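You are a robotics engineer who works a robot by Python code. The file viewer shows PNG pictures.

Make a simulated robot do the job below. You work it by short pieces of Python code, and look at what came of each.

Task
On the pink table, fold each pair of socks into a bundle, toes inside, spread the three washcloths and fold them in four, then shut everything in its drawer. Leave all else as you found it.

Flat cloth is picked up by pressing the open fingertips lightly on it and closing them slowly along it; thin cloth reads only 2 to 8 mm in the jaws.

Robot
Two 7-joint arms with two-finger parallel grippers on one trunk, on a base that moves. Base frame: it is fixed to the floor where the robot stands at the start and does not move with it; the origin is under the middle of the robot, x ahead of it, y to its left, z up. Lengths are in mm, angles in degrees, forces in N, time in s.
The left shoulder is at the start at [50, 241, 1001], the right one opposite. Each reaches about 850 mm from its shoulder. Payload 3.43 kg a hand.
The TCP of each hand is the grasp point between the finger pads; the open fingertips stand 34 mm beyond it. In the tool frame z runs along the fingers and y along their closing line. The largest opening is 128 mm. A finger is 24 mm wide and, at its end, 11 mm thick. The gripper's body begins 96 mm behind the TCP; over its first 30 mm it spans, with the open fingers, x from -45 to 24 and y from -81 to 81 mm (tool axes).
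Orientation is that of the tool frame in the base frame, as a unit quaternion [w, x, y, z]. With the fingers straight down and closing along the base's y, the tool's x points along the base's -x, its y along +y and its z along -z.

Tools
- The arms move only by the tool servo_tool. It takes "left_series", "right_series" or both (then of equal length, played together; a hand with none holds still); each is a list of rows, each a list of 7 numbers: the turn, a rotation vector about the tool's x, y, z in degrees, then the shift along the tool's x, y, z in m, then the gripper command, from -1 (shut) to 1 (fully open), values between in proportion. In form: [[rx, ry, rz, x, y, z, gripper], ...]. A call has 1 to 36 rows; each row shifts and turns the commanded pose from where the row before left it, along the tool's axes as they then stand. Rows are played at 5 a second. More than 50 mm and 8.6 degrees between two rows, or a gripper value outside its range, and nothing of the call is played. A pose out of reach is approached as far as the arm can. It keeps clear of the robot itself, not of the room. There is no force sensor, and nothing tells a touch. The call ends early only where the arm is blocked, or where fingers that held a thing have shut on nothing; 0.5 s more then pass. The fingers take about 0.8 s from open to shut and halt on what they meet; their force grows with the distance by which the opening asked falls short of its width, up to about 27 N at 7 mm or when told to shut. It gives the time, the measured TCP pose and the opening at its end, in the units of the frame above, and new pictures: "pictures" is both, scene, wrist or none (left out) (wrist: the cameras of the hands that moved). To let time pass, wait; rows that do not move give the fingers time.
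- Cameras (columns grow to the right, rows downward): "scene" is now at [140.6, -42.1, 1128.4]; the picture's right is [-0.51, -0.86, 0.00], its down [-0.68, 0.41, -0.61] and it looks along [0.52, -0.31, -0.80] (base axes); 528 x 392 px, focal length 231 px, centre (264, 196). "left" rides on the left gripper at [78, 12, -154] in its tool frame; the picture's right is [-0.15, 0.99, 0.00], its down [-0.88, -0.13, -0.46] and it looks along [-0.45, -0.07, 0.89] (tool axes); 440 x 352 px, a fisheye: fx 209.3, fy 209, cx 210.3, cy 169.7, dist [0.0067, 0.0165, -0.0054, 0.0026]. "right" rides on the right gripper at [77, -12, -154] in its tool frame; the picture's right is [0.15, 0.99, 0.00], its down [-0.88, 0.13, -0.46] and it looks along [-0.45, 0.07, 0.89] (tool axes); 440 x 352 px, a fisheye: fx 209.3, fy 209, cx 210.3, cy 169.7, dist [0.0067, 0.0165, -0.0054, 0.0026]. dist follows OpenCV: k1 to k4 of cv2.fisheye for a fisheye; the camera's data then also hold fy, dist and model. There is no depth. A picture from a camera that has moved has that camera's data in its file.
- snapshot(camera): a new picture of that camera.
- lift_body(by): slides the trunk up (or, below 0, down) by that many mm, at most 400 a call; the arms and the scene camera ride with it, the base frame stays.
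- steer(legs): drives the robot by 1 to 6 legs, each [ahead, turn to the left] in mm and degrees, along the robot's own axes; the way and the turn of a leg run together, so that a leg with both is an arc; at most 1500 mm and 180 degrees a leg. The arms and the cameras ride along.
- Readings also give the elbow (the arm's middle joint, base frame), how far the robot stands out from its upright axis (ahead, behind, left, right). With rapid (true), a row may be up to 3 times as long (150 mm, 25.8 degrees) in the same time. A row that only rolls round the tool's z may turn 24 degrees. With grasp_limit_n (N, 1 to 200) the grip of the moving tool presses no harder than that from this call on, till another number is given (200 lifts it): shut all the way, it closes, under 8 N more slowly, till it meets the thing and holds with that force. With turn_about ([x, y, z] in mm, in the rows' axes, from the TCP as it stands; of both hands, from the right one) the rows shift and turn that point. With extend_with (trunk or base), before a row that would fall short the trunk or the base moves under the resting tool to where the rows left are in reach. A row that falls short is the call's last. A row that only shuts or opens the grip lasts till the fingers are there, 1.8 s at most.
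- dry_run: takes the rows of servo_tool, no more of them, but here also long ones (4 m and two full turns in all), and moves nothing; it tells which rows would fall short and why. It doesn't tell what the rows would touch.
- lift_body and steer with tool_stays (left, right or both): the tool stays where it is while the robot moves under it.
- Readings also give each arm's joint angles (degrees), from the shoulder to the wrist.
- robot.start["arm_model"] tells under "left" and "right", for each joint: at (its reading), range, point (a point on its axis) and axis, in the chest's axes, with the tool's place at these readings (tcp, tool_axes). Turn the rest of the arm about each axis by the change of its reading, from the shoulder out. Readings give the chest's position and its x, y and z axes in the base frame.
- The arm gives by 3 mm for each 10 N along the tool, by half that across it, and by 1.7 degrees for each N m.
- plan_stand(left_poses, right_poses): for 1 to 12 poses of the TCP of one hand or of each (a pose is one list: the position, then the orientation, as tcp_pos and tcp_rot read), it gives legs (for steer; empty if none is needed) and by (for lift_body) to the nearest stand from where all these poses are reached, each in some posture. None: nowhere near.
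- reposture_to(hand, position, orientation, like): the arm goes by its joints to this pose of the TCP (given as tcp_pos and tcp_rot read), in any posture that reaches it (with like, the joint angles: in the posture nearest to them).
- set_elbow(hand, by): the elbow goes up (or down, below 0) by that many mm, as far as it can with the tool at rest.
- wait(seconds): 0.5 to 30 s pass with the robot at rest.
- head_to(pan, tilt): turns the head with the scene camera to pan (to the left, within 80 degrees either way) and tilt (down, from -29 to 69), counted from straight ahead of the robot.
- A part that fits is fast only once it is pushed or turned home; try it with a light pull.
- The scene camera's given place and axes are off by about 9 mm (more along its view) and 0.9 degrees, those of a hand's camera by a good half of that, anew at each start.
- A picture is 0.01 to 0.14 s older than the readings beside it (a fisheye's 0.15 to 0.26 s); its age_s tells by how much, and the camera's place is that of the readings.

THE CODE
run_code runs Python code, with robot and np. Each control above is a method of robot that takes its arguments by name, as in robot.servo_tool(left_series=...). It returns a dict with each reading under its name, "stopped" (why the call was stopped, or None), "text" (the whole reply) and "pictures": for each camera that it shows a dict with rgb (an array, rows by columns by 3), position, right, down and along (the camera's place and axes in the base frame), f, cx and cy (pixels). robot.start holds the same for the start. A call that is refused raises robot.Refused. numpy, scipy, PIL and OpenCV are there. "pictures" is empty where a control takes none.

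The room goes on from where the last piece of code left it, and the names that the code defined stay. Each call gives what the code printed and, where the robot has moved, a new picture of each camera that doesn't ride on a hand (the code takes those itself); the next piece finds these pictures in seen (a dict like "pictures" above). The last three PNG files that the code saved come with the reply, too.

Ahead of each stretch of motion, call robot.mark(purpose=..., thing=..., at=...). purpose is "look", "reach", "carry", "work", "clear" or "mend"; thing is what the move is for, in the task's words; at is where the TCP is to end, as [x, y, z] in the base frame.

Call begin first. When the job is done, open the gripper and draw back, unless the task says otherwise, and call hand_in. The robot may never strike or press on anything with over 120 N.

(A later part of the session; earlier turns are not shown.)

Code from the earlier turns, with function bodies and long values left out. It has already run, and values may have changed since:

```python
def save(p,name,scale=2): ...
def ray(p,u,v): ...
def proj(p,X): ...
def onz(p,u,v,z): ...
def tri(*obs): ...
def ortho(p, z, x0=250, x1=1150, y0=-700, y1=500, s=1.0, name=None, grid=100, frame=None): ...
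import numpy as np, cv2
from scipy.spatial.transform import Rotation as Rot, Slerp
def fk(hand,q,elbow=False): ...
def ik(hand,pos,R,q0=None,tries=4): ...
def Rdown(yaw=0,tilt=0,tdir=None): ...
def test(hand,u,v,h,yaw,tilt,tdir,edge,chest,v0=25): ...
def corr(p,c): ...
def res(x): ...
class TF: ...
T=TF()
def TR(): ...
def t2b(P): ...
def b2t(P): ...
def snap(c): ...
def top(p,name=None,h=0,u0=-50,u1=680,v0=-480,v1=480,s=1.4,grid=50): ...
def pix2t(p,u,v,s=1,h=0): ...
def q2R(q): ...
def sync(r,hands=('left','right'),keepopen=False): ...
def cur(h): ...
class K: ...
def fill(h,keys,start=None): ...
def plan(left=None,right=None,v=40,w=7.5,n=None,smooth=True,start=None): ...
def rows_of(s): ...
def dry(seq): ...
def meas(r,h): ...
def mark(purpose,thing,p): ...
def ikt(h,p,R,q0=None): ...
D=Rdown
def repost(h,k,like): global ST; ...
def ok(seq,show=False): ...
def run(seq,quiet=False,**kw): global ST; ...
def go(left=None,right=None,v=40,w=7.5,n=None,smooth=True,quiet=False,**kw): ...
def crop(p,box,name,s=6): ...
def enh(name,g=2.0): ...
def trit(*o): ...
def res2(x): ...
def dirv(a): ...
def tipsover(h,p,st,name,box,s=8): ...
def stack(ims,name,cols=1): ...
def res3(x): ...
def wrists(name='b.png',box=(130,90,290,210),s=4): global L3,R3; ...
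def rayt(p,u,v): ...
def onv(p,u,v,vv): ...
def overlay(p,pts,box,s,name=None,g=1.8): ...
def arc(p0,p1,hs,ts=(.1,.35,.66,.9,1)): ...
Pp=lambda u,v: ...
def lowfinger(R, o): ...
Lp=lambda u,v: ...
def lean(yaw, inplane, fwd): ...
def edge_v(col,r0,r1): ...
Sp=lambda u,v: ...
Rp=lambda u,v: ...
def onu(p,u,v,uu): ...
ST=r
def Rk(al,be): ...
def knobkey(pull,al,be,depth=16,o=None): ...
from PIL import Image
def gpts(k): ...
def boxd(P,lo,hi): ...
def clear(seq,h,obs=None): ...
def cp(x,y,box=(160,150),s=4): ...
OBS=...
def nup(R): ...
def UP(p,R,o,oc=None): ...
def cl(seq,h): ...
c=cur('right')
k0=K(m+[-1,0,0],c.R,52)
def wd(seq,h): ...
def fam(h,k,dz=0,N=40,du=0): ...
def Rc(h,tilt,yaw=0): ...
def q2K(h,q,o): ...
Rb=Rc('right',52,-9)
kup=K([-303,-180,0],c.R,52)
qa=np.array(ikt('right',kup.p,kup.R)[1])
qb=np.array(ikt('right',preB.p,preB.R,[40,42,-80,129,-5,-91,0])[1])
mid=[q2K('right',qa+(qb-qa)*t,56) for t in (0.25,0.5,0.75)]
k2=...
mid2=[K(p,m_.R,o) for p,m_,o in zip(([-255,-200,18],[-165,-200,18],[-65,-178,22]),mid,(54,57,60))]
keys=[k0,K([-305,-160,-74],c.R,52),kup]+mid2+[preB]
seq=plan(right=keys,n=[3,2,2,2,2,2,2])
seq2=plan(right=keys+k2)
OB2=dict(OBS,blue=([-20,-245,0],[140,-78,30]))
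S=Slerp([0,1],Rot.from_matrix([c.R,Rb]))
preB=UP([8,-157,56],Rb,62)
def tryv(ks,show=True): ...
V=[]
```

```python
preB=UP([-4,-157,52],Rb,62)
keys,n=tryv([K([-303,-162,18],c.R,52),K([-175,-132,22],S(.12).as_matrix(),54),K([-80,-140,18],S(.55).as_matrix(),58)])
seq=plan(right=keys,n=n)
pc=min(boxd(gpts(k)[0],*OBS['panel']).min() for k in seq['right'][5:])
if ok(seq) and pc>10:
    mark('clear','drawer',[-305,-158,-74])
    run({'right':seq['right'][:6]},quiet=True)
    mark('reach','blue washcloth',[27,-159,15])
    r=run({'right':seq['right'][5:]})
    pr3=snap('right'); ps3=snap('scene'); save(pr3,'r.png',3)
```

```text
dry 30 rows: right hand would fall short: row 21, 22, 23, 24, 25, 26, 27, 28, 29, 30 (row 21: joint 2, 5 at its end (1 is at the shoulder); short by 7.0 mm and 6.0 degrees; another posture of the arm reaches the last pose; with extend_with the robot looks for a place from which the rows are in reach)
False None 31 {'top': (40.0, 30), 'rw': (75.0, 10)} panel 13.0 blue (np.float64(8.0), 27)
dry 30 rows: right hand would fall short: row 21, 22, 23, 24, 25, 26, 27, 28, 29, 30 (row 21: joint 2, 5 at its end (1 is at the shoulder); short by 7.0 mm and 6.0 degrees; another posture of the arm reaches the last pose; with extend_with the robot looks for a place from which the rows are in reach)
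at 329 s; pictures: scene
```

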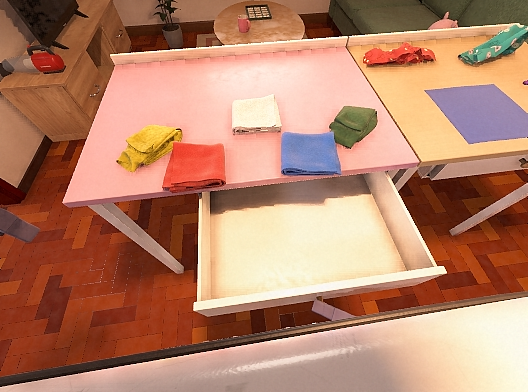

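```python
mark('clear','drawer',[-304,-162,22])
r=go(right=[k0,K([-305,-158,-72],c.R,52),K([-304,-162,-48],c.R,52)],n=[3,2,1])
ST=robot.lift_body(by=70); sync(ST,keepopen=True); print(ST['text'])
print(cur('right').p,cur('left').p,b2t(ST['chest position']))
```

```text
right t 330.9 tip [-304.2 -162.7  -48.9] err [-0.2 -0.7 -0.9] rot err 0.2 open 51.8 q [-66, 71, -17, 117, 22, 37, 71]
t: 332.3
left_tcp_pos: [363.5, 302.9, 1032.5]
left_tcp_rot: [-0.001, 0.293, 0.956, 0.0]
left_opening: 40.3
left_joint angles: [122.2, 80.0, -115.3, 123.5, 98.1, -92.6, 22.1]
left_elbow: [181.0, 541.0, 1252.0]
right_tcp_pos: [48.4, -202.7, 830.9]
right_tcp_rot: [0.295, 0.251, 0.77, 0.507]
right_opening: 51.8
right_joint angles: [-66.1, 71.0, -16.1, 117.1, 22.1, 36.9, 71.4]
right_elbow: [-226.0, -467.0, 1161.0]
trunk travel left (down, up): [-394.0, 8.0]
robot x, y, heading: [-57.1, 40.1, -13.7]
stands out: [400.0, 280.0, 610.0, 600.0]
chest position: [-60.4, 40.5, 1221.6]
chest axes: [[0.9712, -0.2384, -0.0002], [0.2384, 0.9712, 0.0], [0.0002, 0.0, 1.0]]
head pan, tilt: [-8.0, 58.0]
[-303.91416426 -162.07980861   21.29761694] [-141.56804443  378.88897527  199.50006801] [-487.45334252   19.9131154   422.6       ]
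at 332 s; pictures: scene
```

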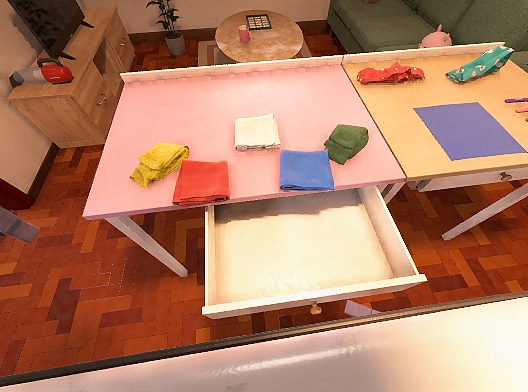

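```python
c=cur('right'); S=Slerp([0,1],Rot.from_matrix([c.R,Rb]))
def tryv(ks):
    keys=ks+[preB]
    seq=plan(right=keys); a=ok(seq)
    b=ok(plan(right=keys+k2)) if a else None
    print(a,b,len(seq['right']),cl(seq,'right'),'blue',clear(seq,'right',OB2)['blue'],min(wd(seq,'right')))
    return keys
V=[]
V.append(tryv([K([-175,-132,22],S(.12).as_matrix(),54),K([-80,-140,18],S(.55).as_matrix(),58)]))
V.append(tryv([K([-190,-140,22],S(.25).as_matrix(),54),K([-85,-145,18],S(.65).as_matrix(),58)]))
V.append(tryv([K([-190,-130,18],mid[0].R,54),K([-115,-130,12],mid[1].R,57),K([-62,-145,16],mid[2].R,60)]))
```

```text
True True 23 {'top': (40.0, 22), 'panel': (13.0, 1), 'lw': (226.0, 21), 'rw': (73.0, 2), 'floor': (120.0, 2)} blue (np.float64(8.0), 19) 289
True True 21 {'top': (40.0, 20), 'panel': (15.0, 2), 'lw': (226.0, 19), 'rw': (81.0, 1), 'floor': (122.0, 2)} blue (np.float64(12.0), 17) 269
dry 22 rows: right hand would fall short: row 19, 20, 21, 22 (row 19: joint 5, 7 at its end (1 is at the shoulder); short by 4.0 mm and 7.0 degrees; another posture of the arm reaches the last pose; with extend_with the robot looks for a place from which the rows are in reach)
False None 23 {'top': (39.0, 16), 'panel': (12.0, 2), 'lw': (227.0, 22), 'rw': (73.0, 2), 'floor': (119.0, 2)} blue (np.float64(4.0), 17) 300
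at 332 s; pictures: scene
```

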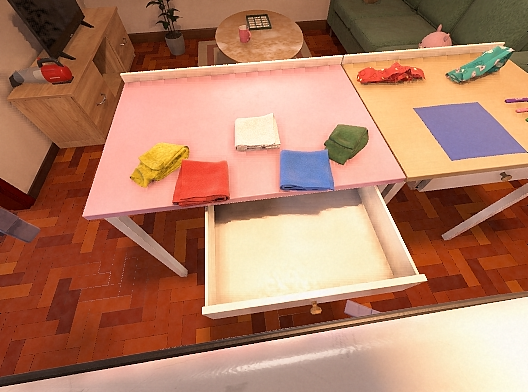

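```python
ps_a=snap('scene')
mark('reach','blue washcloth',[27,-159,15])
r=go(right=V[1])
pr3=snap('right'); ps3=snap('scene'); save(pr3,'r.png',3)
```

```text
right t 336.8 tip [ -23.3 -154.1   27.4] err [-0.4 -0.1 -0.1] rot err 0.3 open 60.8 q [21, 39, -67, 124, -17, -85, -9]
at 337 s; pictures: scene, r.png
```

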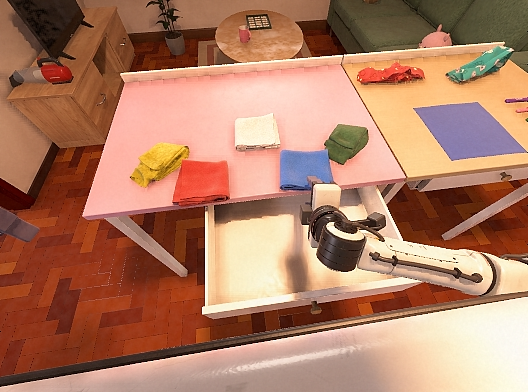

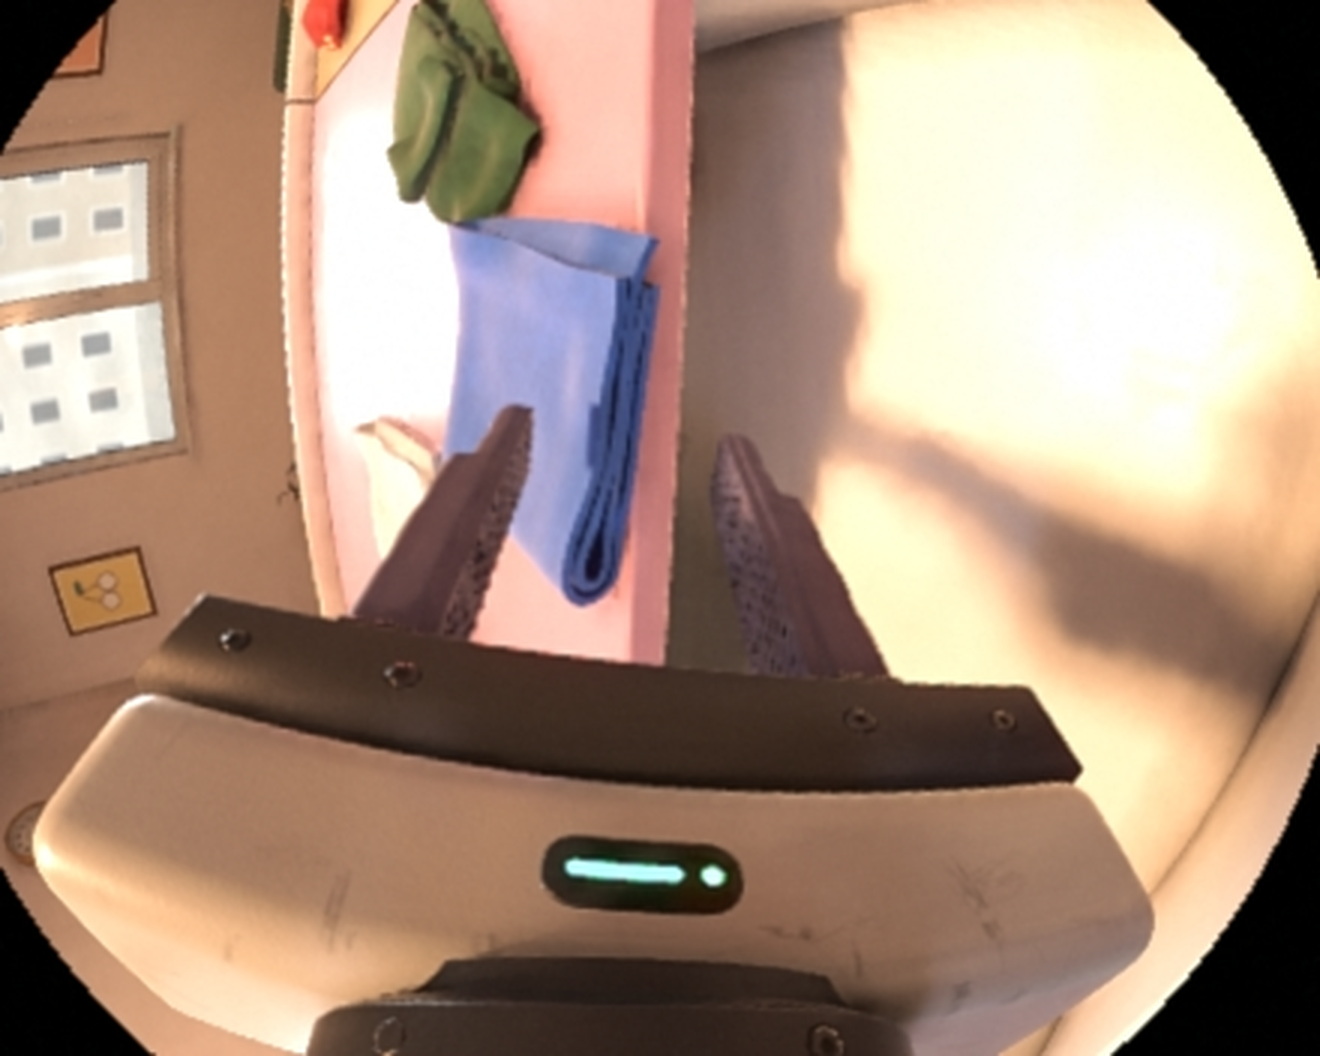

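```python
f3=lambda x,y:(x/3-.5,y/3-.5)
print('table edge',[pix2t(pr3,x,y,3,0).tolist() for x,y in ((647,100),(646,200),(632,640))])
print('bottom edge',[pix2t(pr3,x,y,3,-25).tolist() for x,y in ((693,100),(685,300),(666,640))])
print('top hem',[pix2t(pr3,x,y,3,17).tolist() for x,y in ((615,278),(603,400),(590,480))])
print('bottom hem',[pix2t(pr3,x,y,3,0).tolist() for x,y in ((658,288),(643,420),(625,520))])
print('corner',pix2t(pr3,657,238,3,10),'spine',pix2t(pr3,583,603,3,12),'far',pix2t(pr3,453,226,3,15))
# drawer floor / right wall line in the hand camera
for hh in (-125,-135,-145): print(hh,[pix2t(pr3,x,y,3,hh).tolist() for x,y in ((700,50),(800,25),(900,8),(1280,650),(1200,800),(1060,1020))])
crop(pr3,(140,60,250,210),'r.png',7)
crop(ps_a,(190,170,440,330),'s.png',5)
```

```text
table edge [[6.7, -281.8, 0.0], [4.3, -241.5, 0.0], [-1.6, -60.3, 0.0]]
bottom edge [[8.0, -288.4, -25.0], [6.4, -204.0, -25.0], [2.7, -49.2, -25.0]]
top hem [[-1.3, -210.8, 17.0], [2.6, -166.0, 17.0], [9.1, -133.4, 17.0]]
bottom hem [[-5.1, -208.0, 0.0], [-0.7, -157.5, 0.0], [7.1, -113.9, 0.0]]
corner [ -14.4 -225.3   10. ] spine [ 18.9 -73.2  12. ] far [ 146.6 -240.8   15. ]
-125 [[108.2, -368.4, -125.0], [31.0, -367.5, -125.0], [-30.7, -366.0, -125.0], [-244.4, -114.7, -125.0], [-244.1, -37.4, -125.0], [-260.3, 140.4, -125.0]]
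-135 [[118.4, -374.2, -135.0], [38.5, -373.3, -135.0], [-25.3, -371.7, -135.0], [-246.7, -111.5, -135.0], [-246.5, -31.3, -135.0], [-263.2, 152.8, -135.0]]
-145 [[128.7, -380.0, -145.0], [46.0, -379.1, -145.0], [-20.0, -377.4, -145.0], [-249.0, -108.2, -145.0], [-248.8, -25.2, -145.0], [-266.1, 165.3, -145.0]]
at 337 s; pictures: r.png, s.png
```

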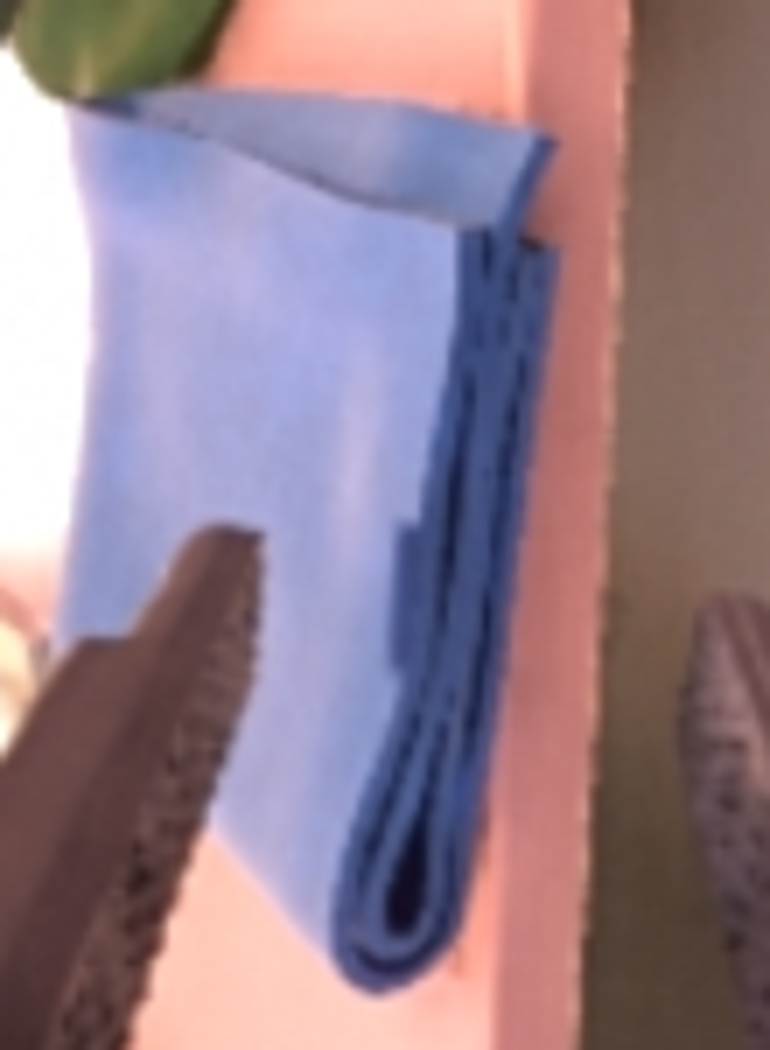

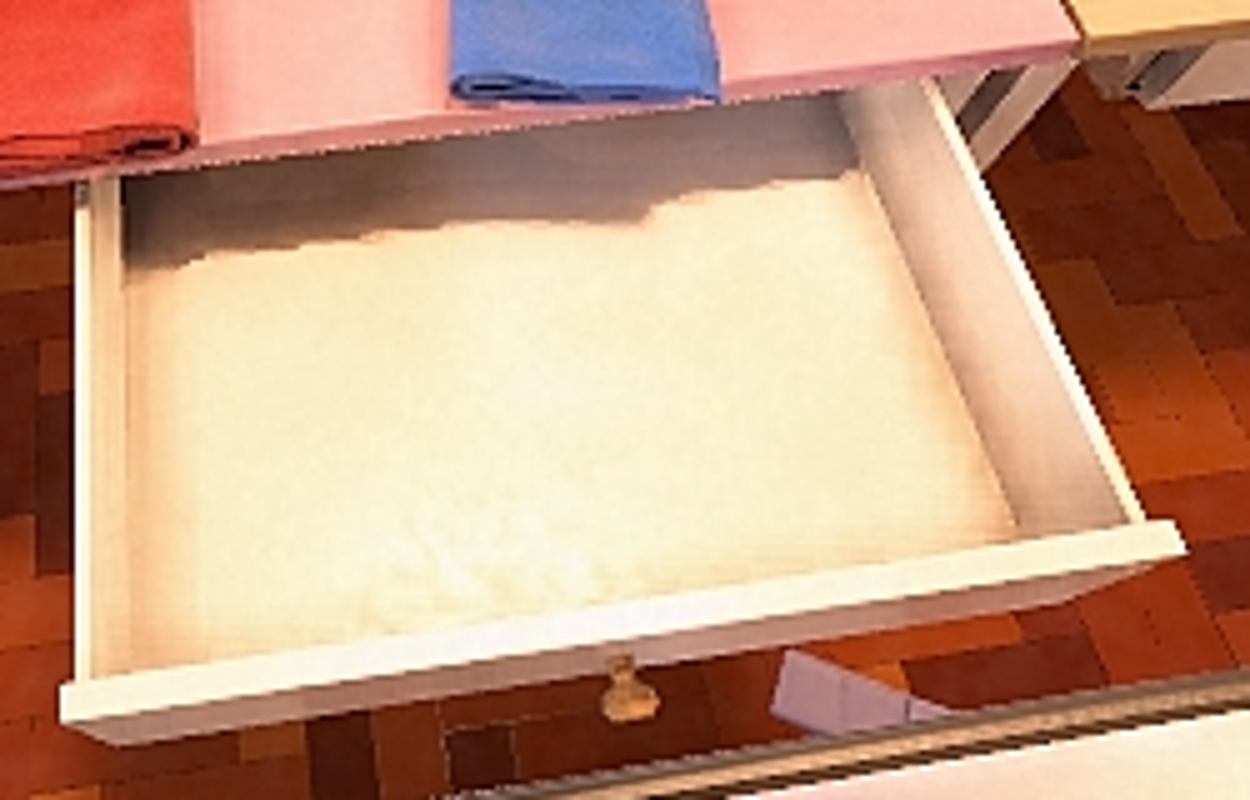

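```python
mark('reach','blue washcloth',[0,-149,12])
r=go(right=[UP([28,-153,30],Rb,68),UP([36,-154,19],Rb,68),UP([36,-154,14.3],Rb,68)],v=25,n=[2,1,1],quiet=True)
print(meas(r,'right')-cur('right').p,r['right_opening'])
r=go(right=[UP([2,-149,14.3],Rb,68)],v=12)
pr4=snap('right'); crop(pr4,(120,50,290,220),'r.png',5)
```

```text
[-0.09601614  0.00745104  0.11059701] 67.9
right t 338.9 tip [ -19.7 -145.6  -12.9] err [-1.1  0.2 -0.4] rot err 0.2 open 67.9 q [19, 37, -69, 116, -21, -80, -5]
at 339 s; pictures: scene, r.png
```

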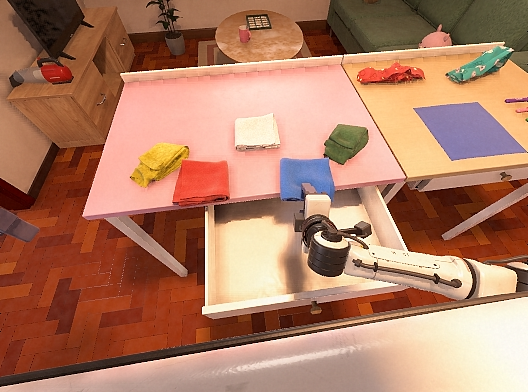

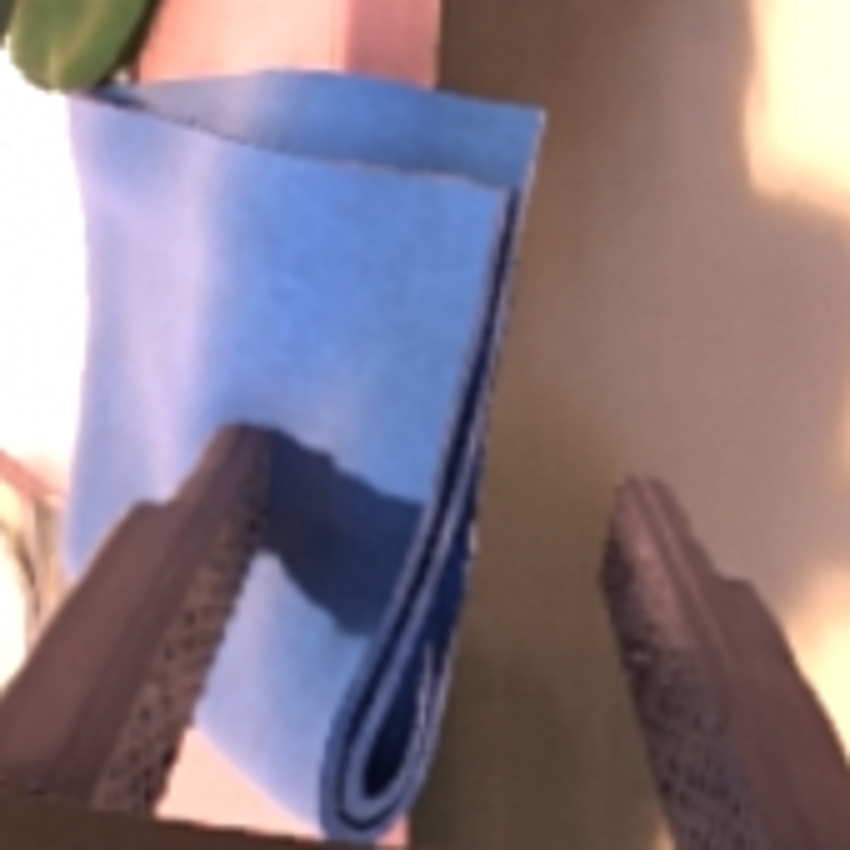

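```python
r=go(right=[UP([2,-149,17],Rb,45),UP([2,-149,18],Rb,20),UP([2,-149,18],Rb,13,0)],n=[2,2,2],smooth=False)
pr4=snap('right'); crop(pr4,(120,50,290,220),'r.png',5)
```

```text
right t 340.9 tip [  -3.5 -147.8   11.9] err [-1.5  0.5 -1. ] rot err 0.5 open 10.5 q [22, 37, -67, 118, -16, -82, -9]
at 341 s; pictures: scene, r.png
```

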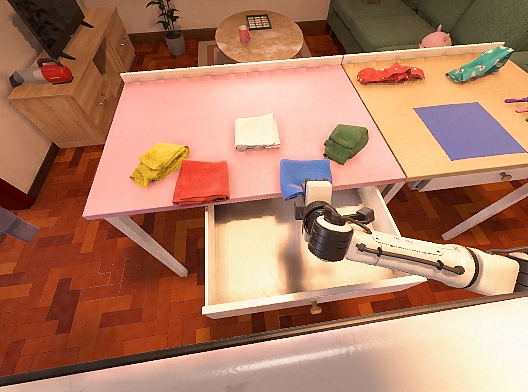

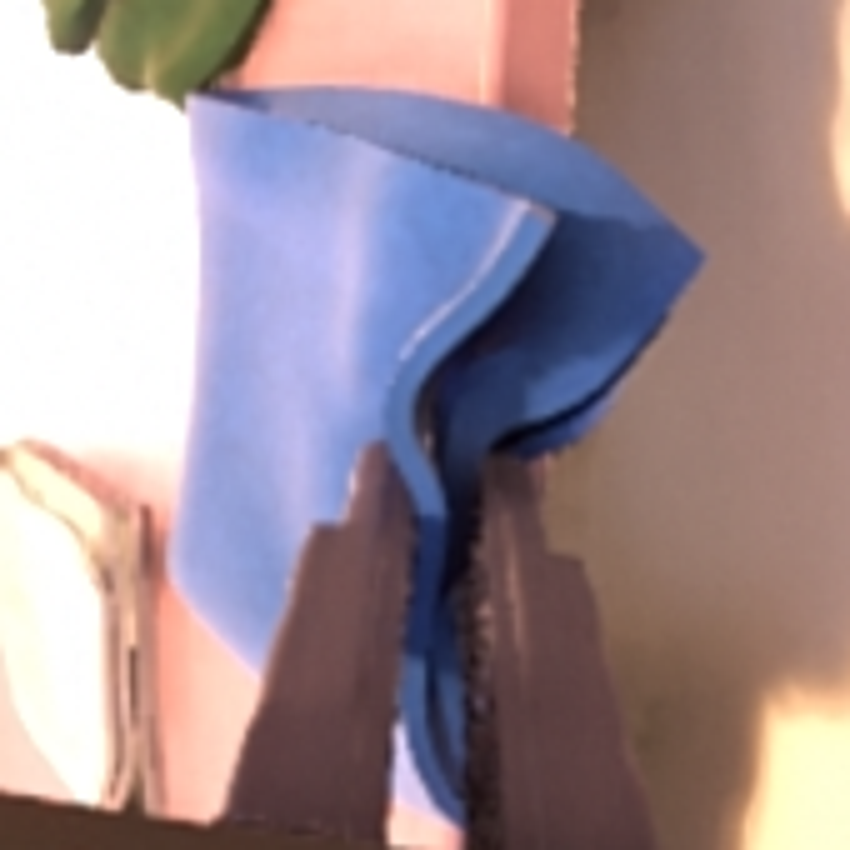

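```python
a=pr4['rgb'][115:225,175:265].astype(float)/255
a=(np.clip(a*1.6,0,1)**0.6*255).astype(np.uint8)
Image.fromarray(a).resize((900,1100),Image.BICUBIC).save('r.png')
pl4=snap('left'); save(pl4,'l.png',2)
crop(snap('scene'),(260,140,380,240),'s.png',8)
```

```text
at 341 s; pictures: r.png, l.png, s.png
```

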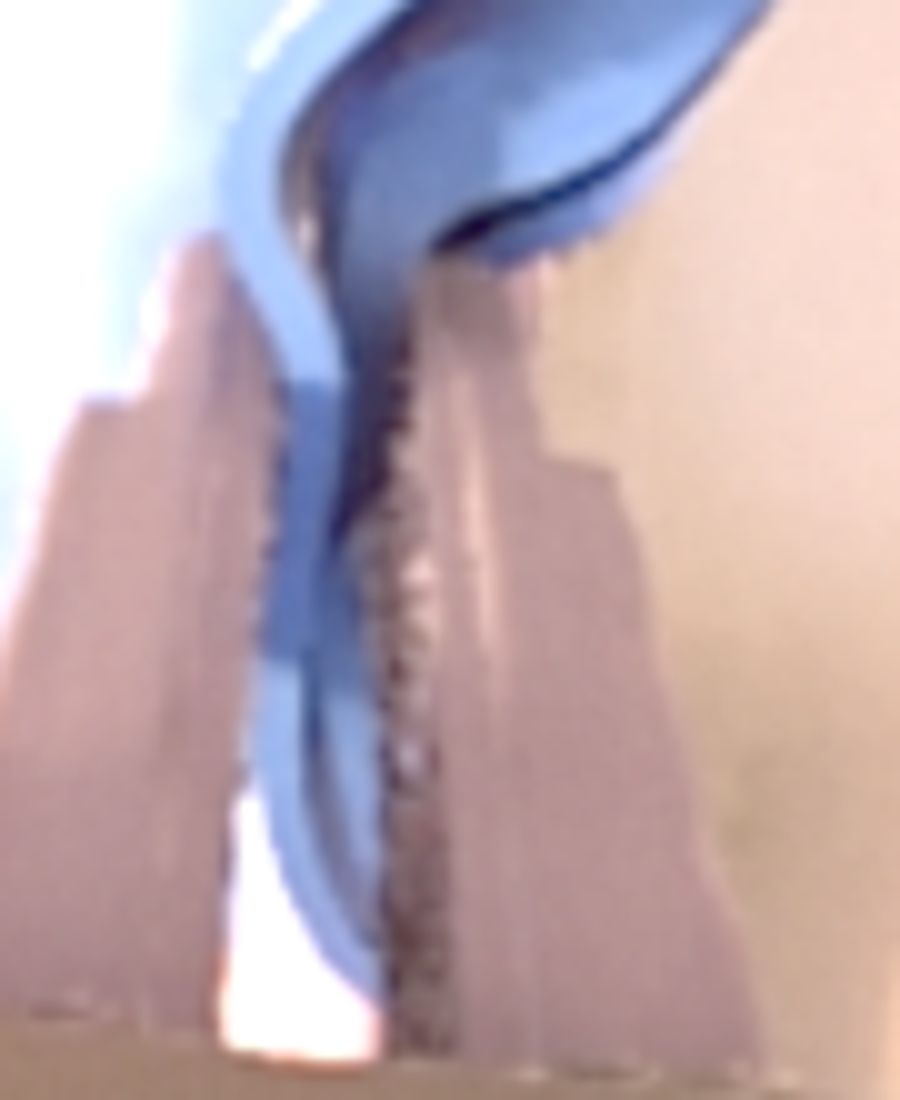

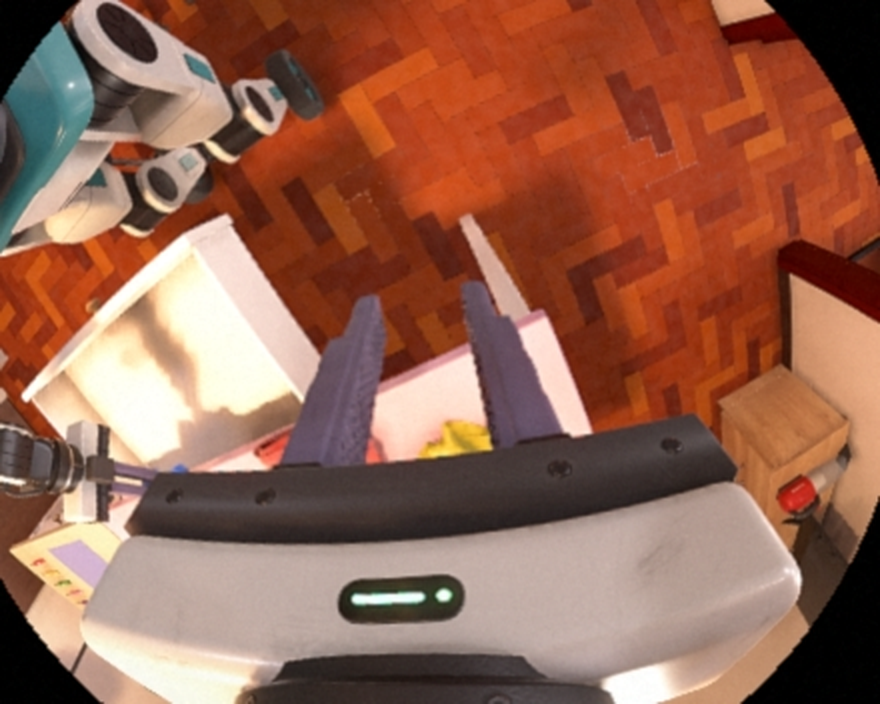

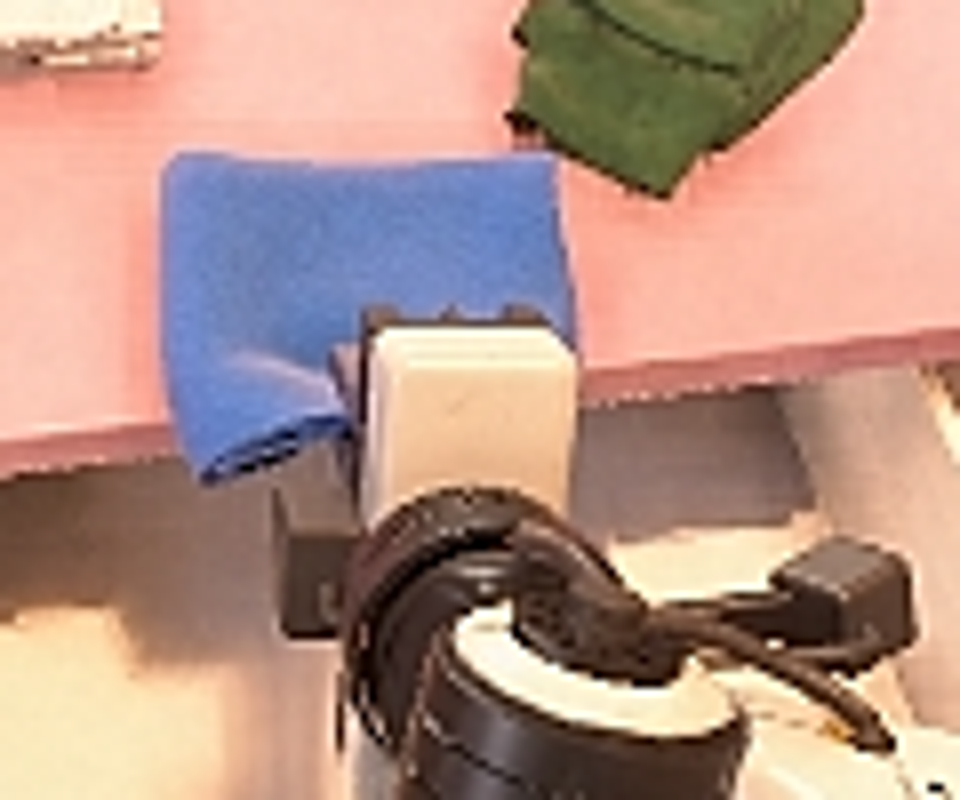

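```python
mark('carry','blue washcloth',[-105,-277,-122])
r=go(right=[K([-12,-152,40],Rc('right',46,-8)),K([-22,-165,75],Rc('right',38,-6))],v=22)
pr5=snap('right'); crop(pr5,(110,50,310,220),'r.png',5)
pl5=snap('left'); crop(pl5,(20,180,140,290),'l.png',7)
```

```text
right t 342.4 tip [ -22.6 -165.    73.6] err [-0.6  0.  -1.4] rot err 0.4 open 9.9 q [30, 42, -55, 130, 14, -94, -21]
at 343 s; pictures: scene, r.png, l.png
```

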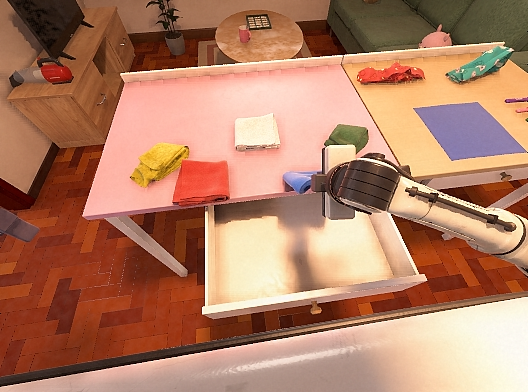

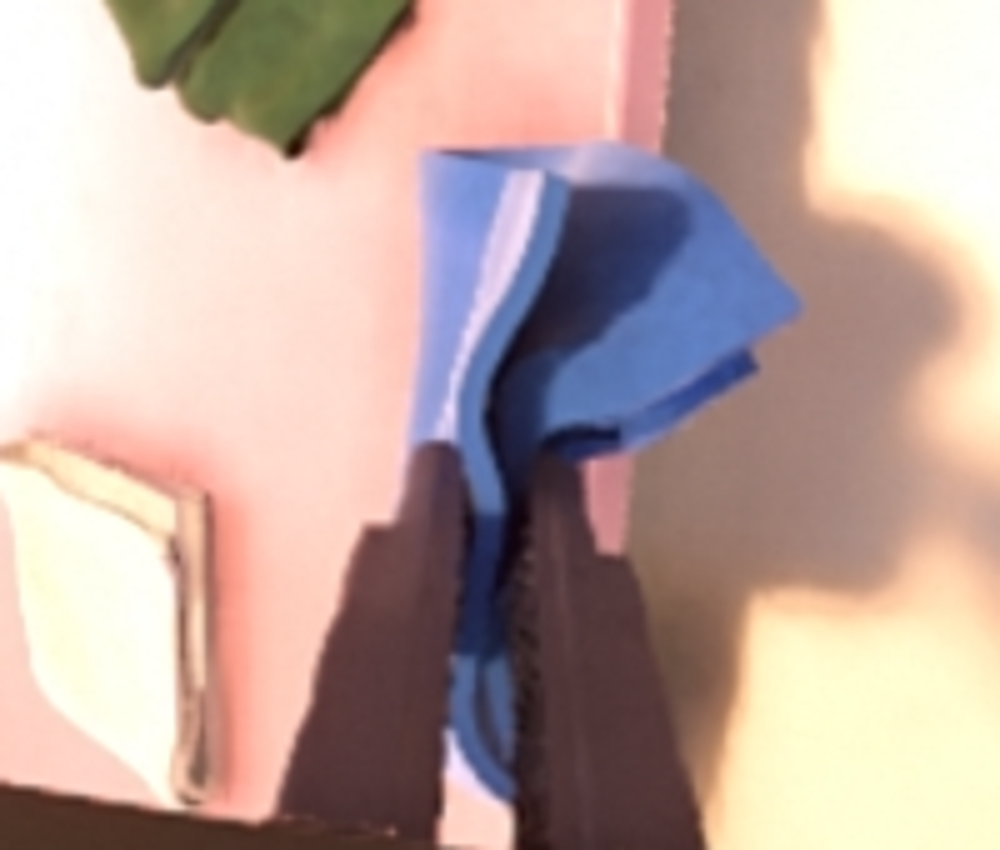

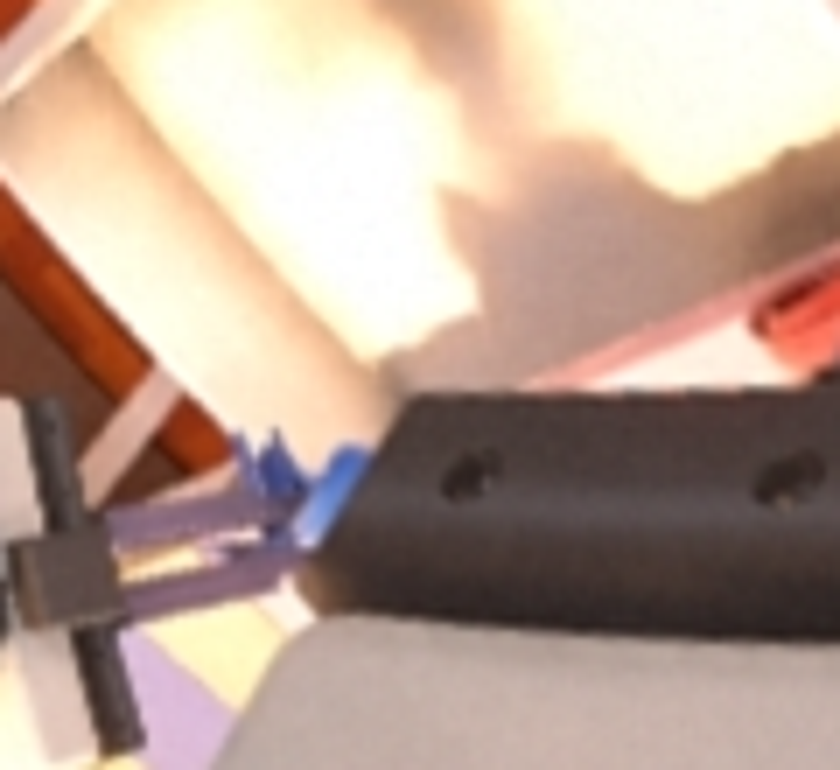

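```python
r=go(right=[K([-75,-205,68],Rc('right',32,-3)),K([-100,-255,35],Rc('right',28)),K([-85,-275,-15],Rc('right',27))],v=25)
pr6=snap('right'); save(pr6,'r.png',3)
pl6=snap('left'); crop(pl6,(10,130,170,270),'l.png',6)
ps6=snap('scene')
```

```text
right t 344.9 tip [ -85.8 -275.2  -16.1] err [-0.8 -0.2 -1.1] rot err 0.3 open 9.6 q [14, 68, -50, 127, 27, -64, -28]
at 346 s; pictures: scene, r.png, l.png
```

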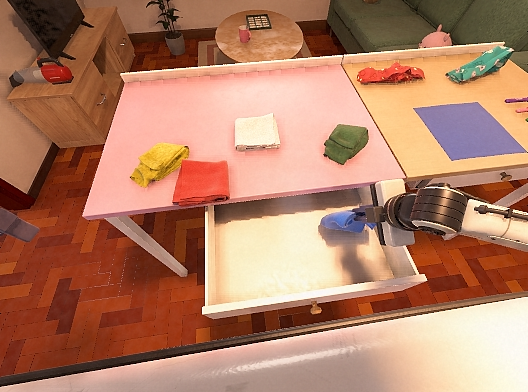

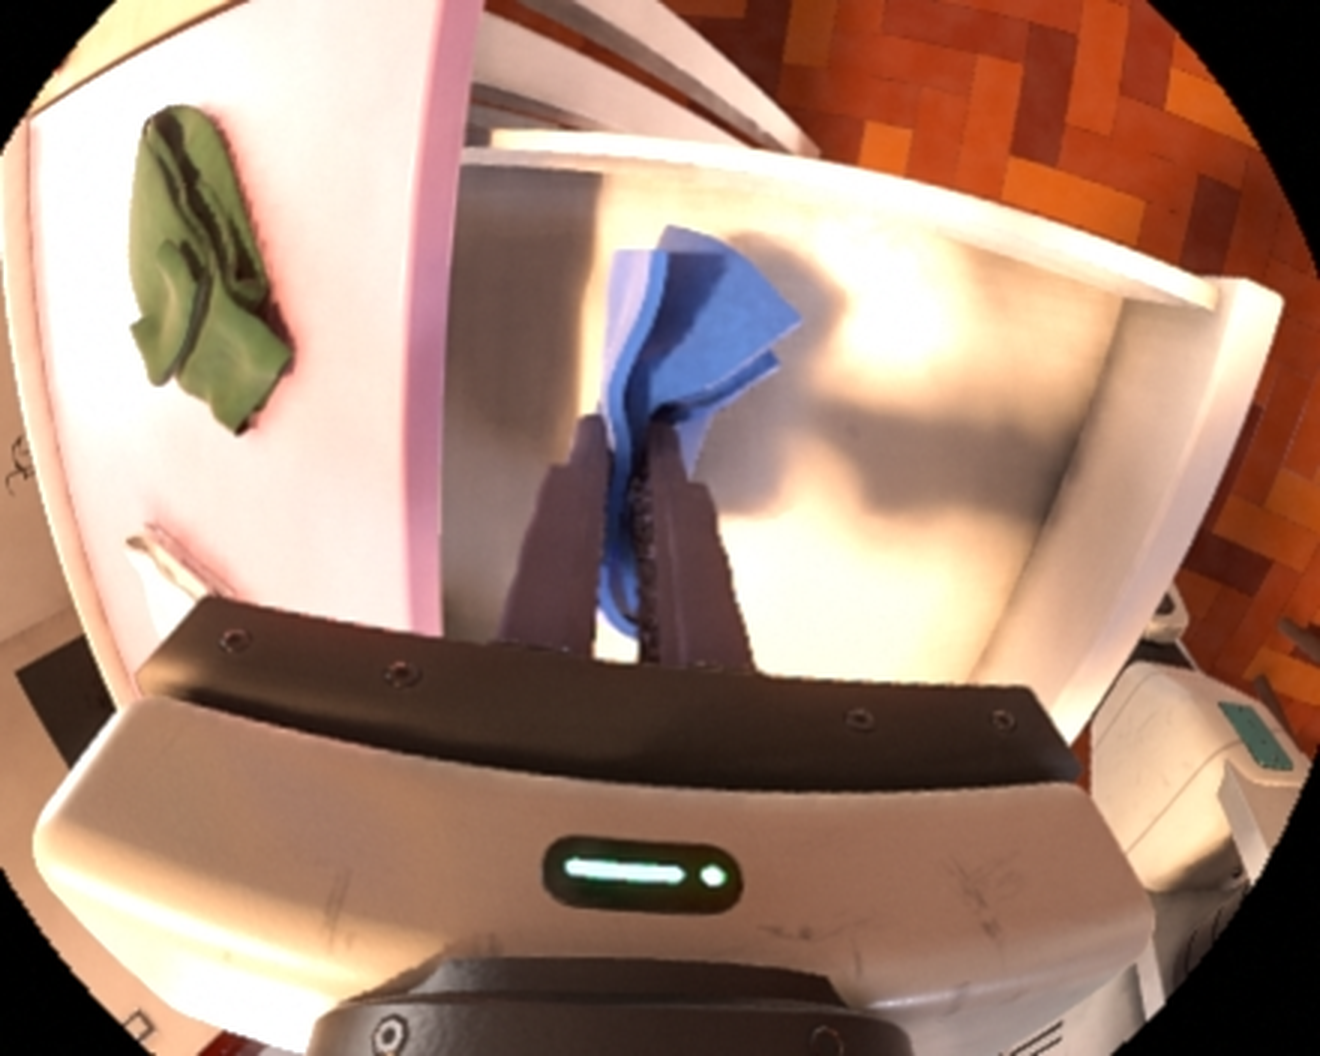

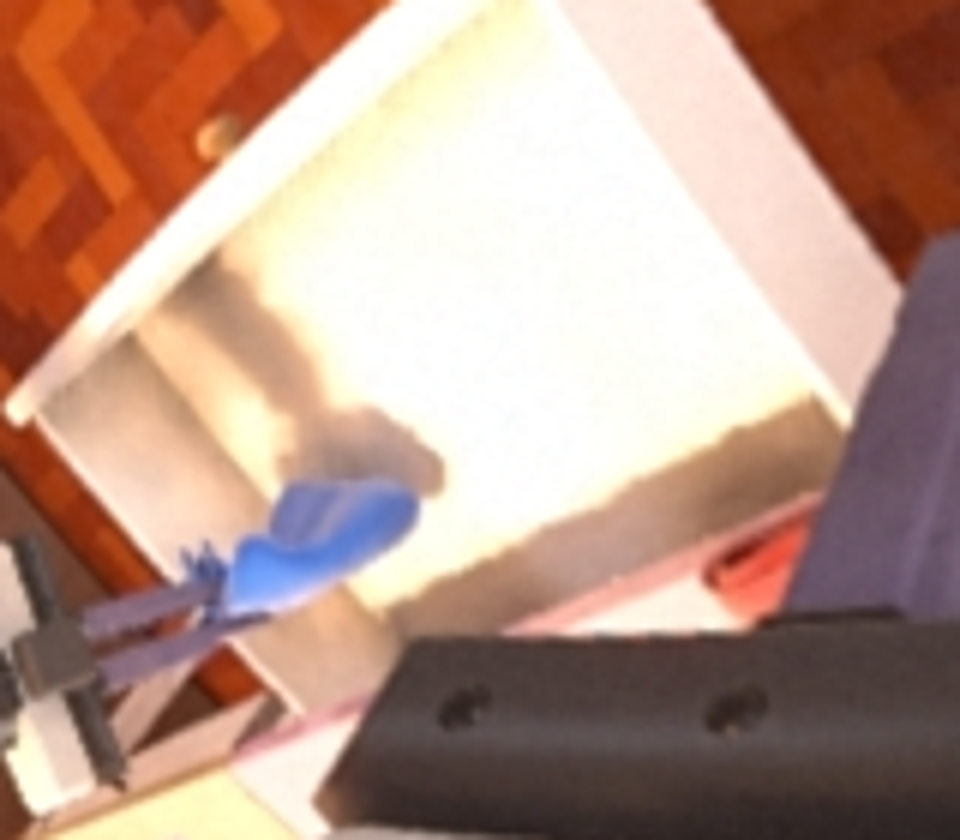

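```python
print('cam',b2t(pr6['position']).round())
print('panel top inner',[pix2t(pr6,x,y,3,-28).tolist() for x,y in ((1222,280),(1160,500),(1055,730))])
print('panel top outer',[pix2t(pr6,x,y,3,-28).tolist() for x,y in ((1283,300),(1215,520),(1110,690))])
for hh in (-125,-135,-145): print(hh,[pix2t(pr6,x,y,3,hh).tolist() for x,y in ((1122,300),(1040,530),(975,680))])
for hh in (-30,-40): print('wall top',hh,[pix2t(pr6,x,y,3,hh).tolist() for x,y in ((800,175),(800,160),(1200,305))])
lp=lambda x,y:(10+x/6-.5,130+y/6-.5)
for hh in (-125,-135,-145): print('left cam floor line',hh,[b2t(onz(pl6,*lp(x,y),T.o[2]+hh)).round().tolist() for x,y in ((135,335),(270,500),(380,610))])
crop(ps6,(300,180,420,260),'s.png',8)
print(trit((pl6,*lp(418,510)),(ps6,320,222)))
print(trit((pr6,*f3(1283,300)),(ps6,427,280.5)),trit((pr6,*f3(1222,280)),(ps6,424,273.5)))
```

```text
cam [-164. -351.  160.]
panel top inner [[-248.6, -379.7, -28.0], [-253.5, -313.0, -28.0], [-261.1, -223.5, -28.0]]
panel top outer [[-270.0, -382.2, -28.0], [-274.8, -313.9, -28.0], [-271.2, -246.4, -28.0]]
-125 [[-249.2, -369.1, -125.0], [-249.2, -259.2, -125.0], [-253.7, -170.6, -125.0]]
-135 [[-252.2, -369.8, -135.0], [-252.2, -255.9, -135.0], [-256.9, -164.3, -135.0]]
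-145 [[-255.1, -370.4, -145.0], [-255.1, -252.7, -145.0], [-260.0, -157.9, -145.0]]
wall top -30 [[-121.1, -372.2, -30.0], [-120.3, -376.7, -30.0], [-244.8, -370.6, -30.0]]
wall top -40 [[-118.9, -373.3, -40.0], [-118.0, -378.1, -40.0], [-249.0, -371.7, -40.0]]
left cam floor line -125 [[-247.0, -345.0, -125.0], [-105.0, -345.0, -125.0], [1.0, -337.0, -125.0]]
left cam floor line -135 [[-248.0, -360.0, -135.0], [-103.0, -360.0, -135.0], [6.0, -351.0, -135.0]]
left cam floor line -145 [[-248.0, -375.0, -145.0], [-101.0, -375.0, -145.0], [10.0, -366.0, -145.0]]
(array([ -59., -195., -100.]), [0.8, 0.8])
(array([-272., -383.,  -33.]), [0.1, 0.1]) (array([-254., -384.,  -36.]), [3.1, 3.1])
at 346 s; pictures: s.png
```

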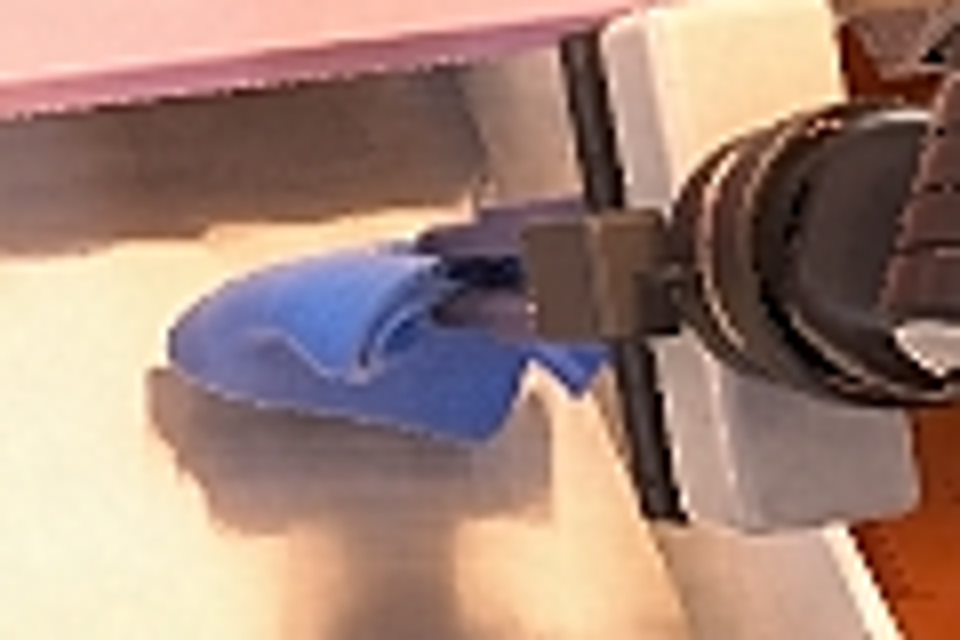

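```python
sp=lambda x,y:(300+x/8-.5,180+y/8-.5)
for hh in (-90,-105,-120): print(hh,[b2t(onz(ps6,*sp(x,y),T.o[2]+hh)).round().tolist() for x,y in ((170,355),(330,405),(490,440),(585,392))])
print(trit((pl6,*lp(285,485)),(ps6,*sp(490,440))))
print(trit((pl6,*lp(380,480)),(ps6,*sp(490,440))))
print(trit((pr6,*f3(668,226)),(ps6,*sp(490,440))))
print(trit((pr6,*f3(802,322)),(ps6,*sp(585,392))))
crop(pr6,(180,60,290,220),'r.png',7)
crop(pl6,(30,195,95,245),'l.png',14)
```

```text
-90 [[-72.0, -193.0, -90.0], [-100.0, -246.0, -90.0], [-121.0, -299.0, -90.0], [-108.0, -340.0, -90.0]]
-105 [[-66.0, -198.0, -105.0], [-94.0, -252.0, -105.0], [-116.0, -306.0, -105.0], [-102.0, -348.0, -105.0]]
-120 [[-59.0, -203.0, -120.0], [-88.0, -258.0, -120.0], [-110.0, -314.0, -120.0], [-96.0, -357.0, -120.0]]
(array([-110., -312., -119.]), [1.3, 1.3])
(array([ -58., -372., -237.]), [8.3, 8.3])
(array([ -60., -343., -161.]), [32.5, 32.5])
(array([-121., -324.,  -61.]), [4.0, 4.0])
at 346 s; pictures: r.png, l.png
```

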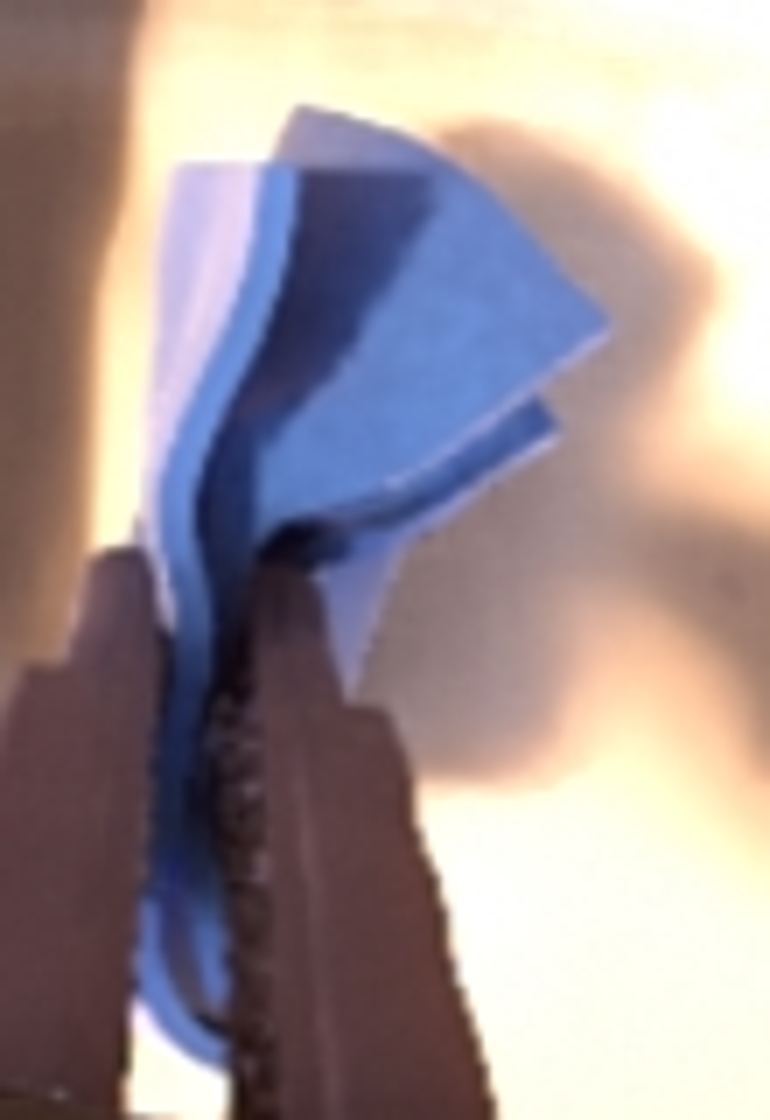

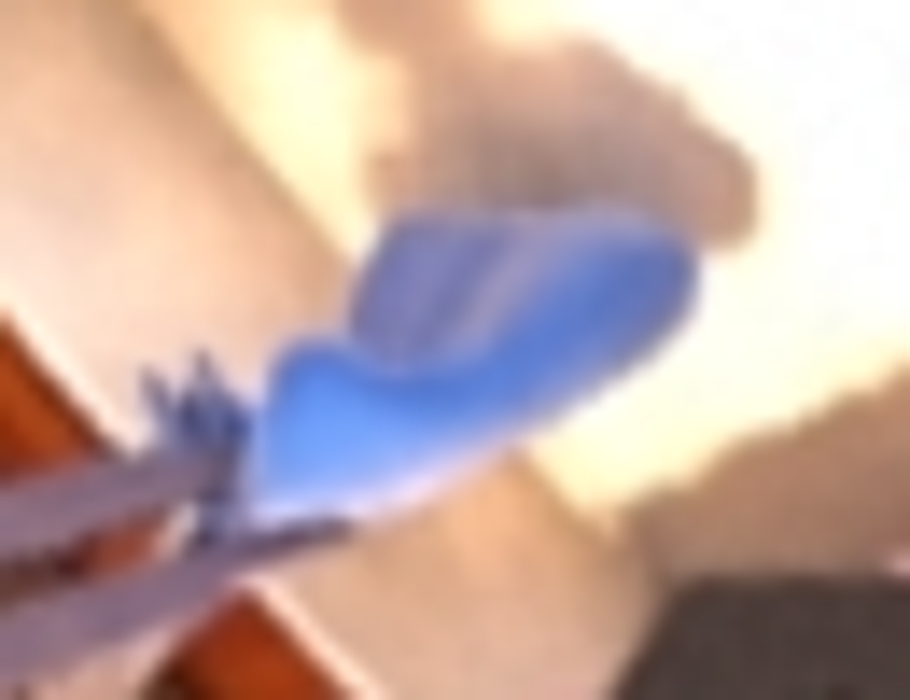

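```python
OBS={'top':([0,-1400,-25],[605,450,0]),'panel':([-273,-384,-153],[-253,142,-30]),'lw':([-257,128,-145],[150,138,-33]),'rw':([-257,-380,-145],[150,-370,-33]),'floor':([-257,-370,-150],[150,128,-140])}
R_=lambda t:Rc('right',t)
ks=[K([-50,-279,-22],R_(32)),K([-25,-282,-36],R_(36)),K([-27,-282,-45],R_(36)),K([-62,-282,-57],R_(36)),K([-95,-282,-88],R_(30))]
seq=plan(right=ks+[K([-118,-282,-127],R_(21))],v=18); print(cl(seq,'right'),ok(seq))
r=go(right=ks,v=20)
pr7=snap('right'); crop(pr7,(130,50,310,220),'r.png',5)
pl7=snap('left'); crop(pl7,(30,170,130,250),'l.png',9)
ps7=snap('scene'); crop(ps7,(290,170,410,270),'s.png',8)
```

```text
{'top': (17.0, 4), 'panel': (13.0, 14), 'lw': (365.0, 11), 'rw': (48.0, 14), 'floor': (9.0, 14)} True
right t 348.7 tip [ -95.3 -282.3  -89.1] err [-0.3 -0.3 -1.1] rot err 0.1 open 9.6 q [6, 64, -54, 117, 11, -52, -22]
at 349 s; pictures: scene, r.png, l.png, s.png
```

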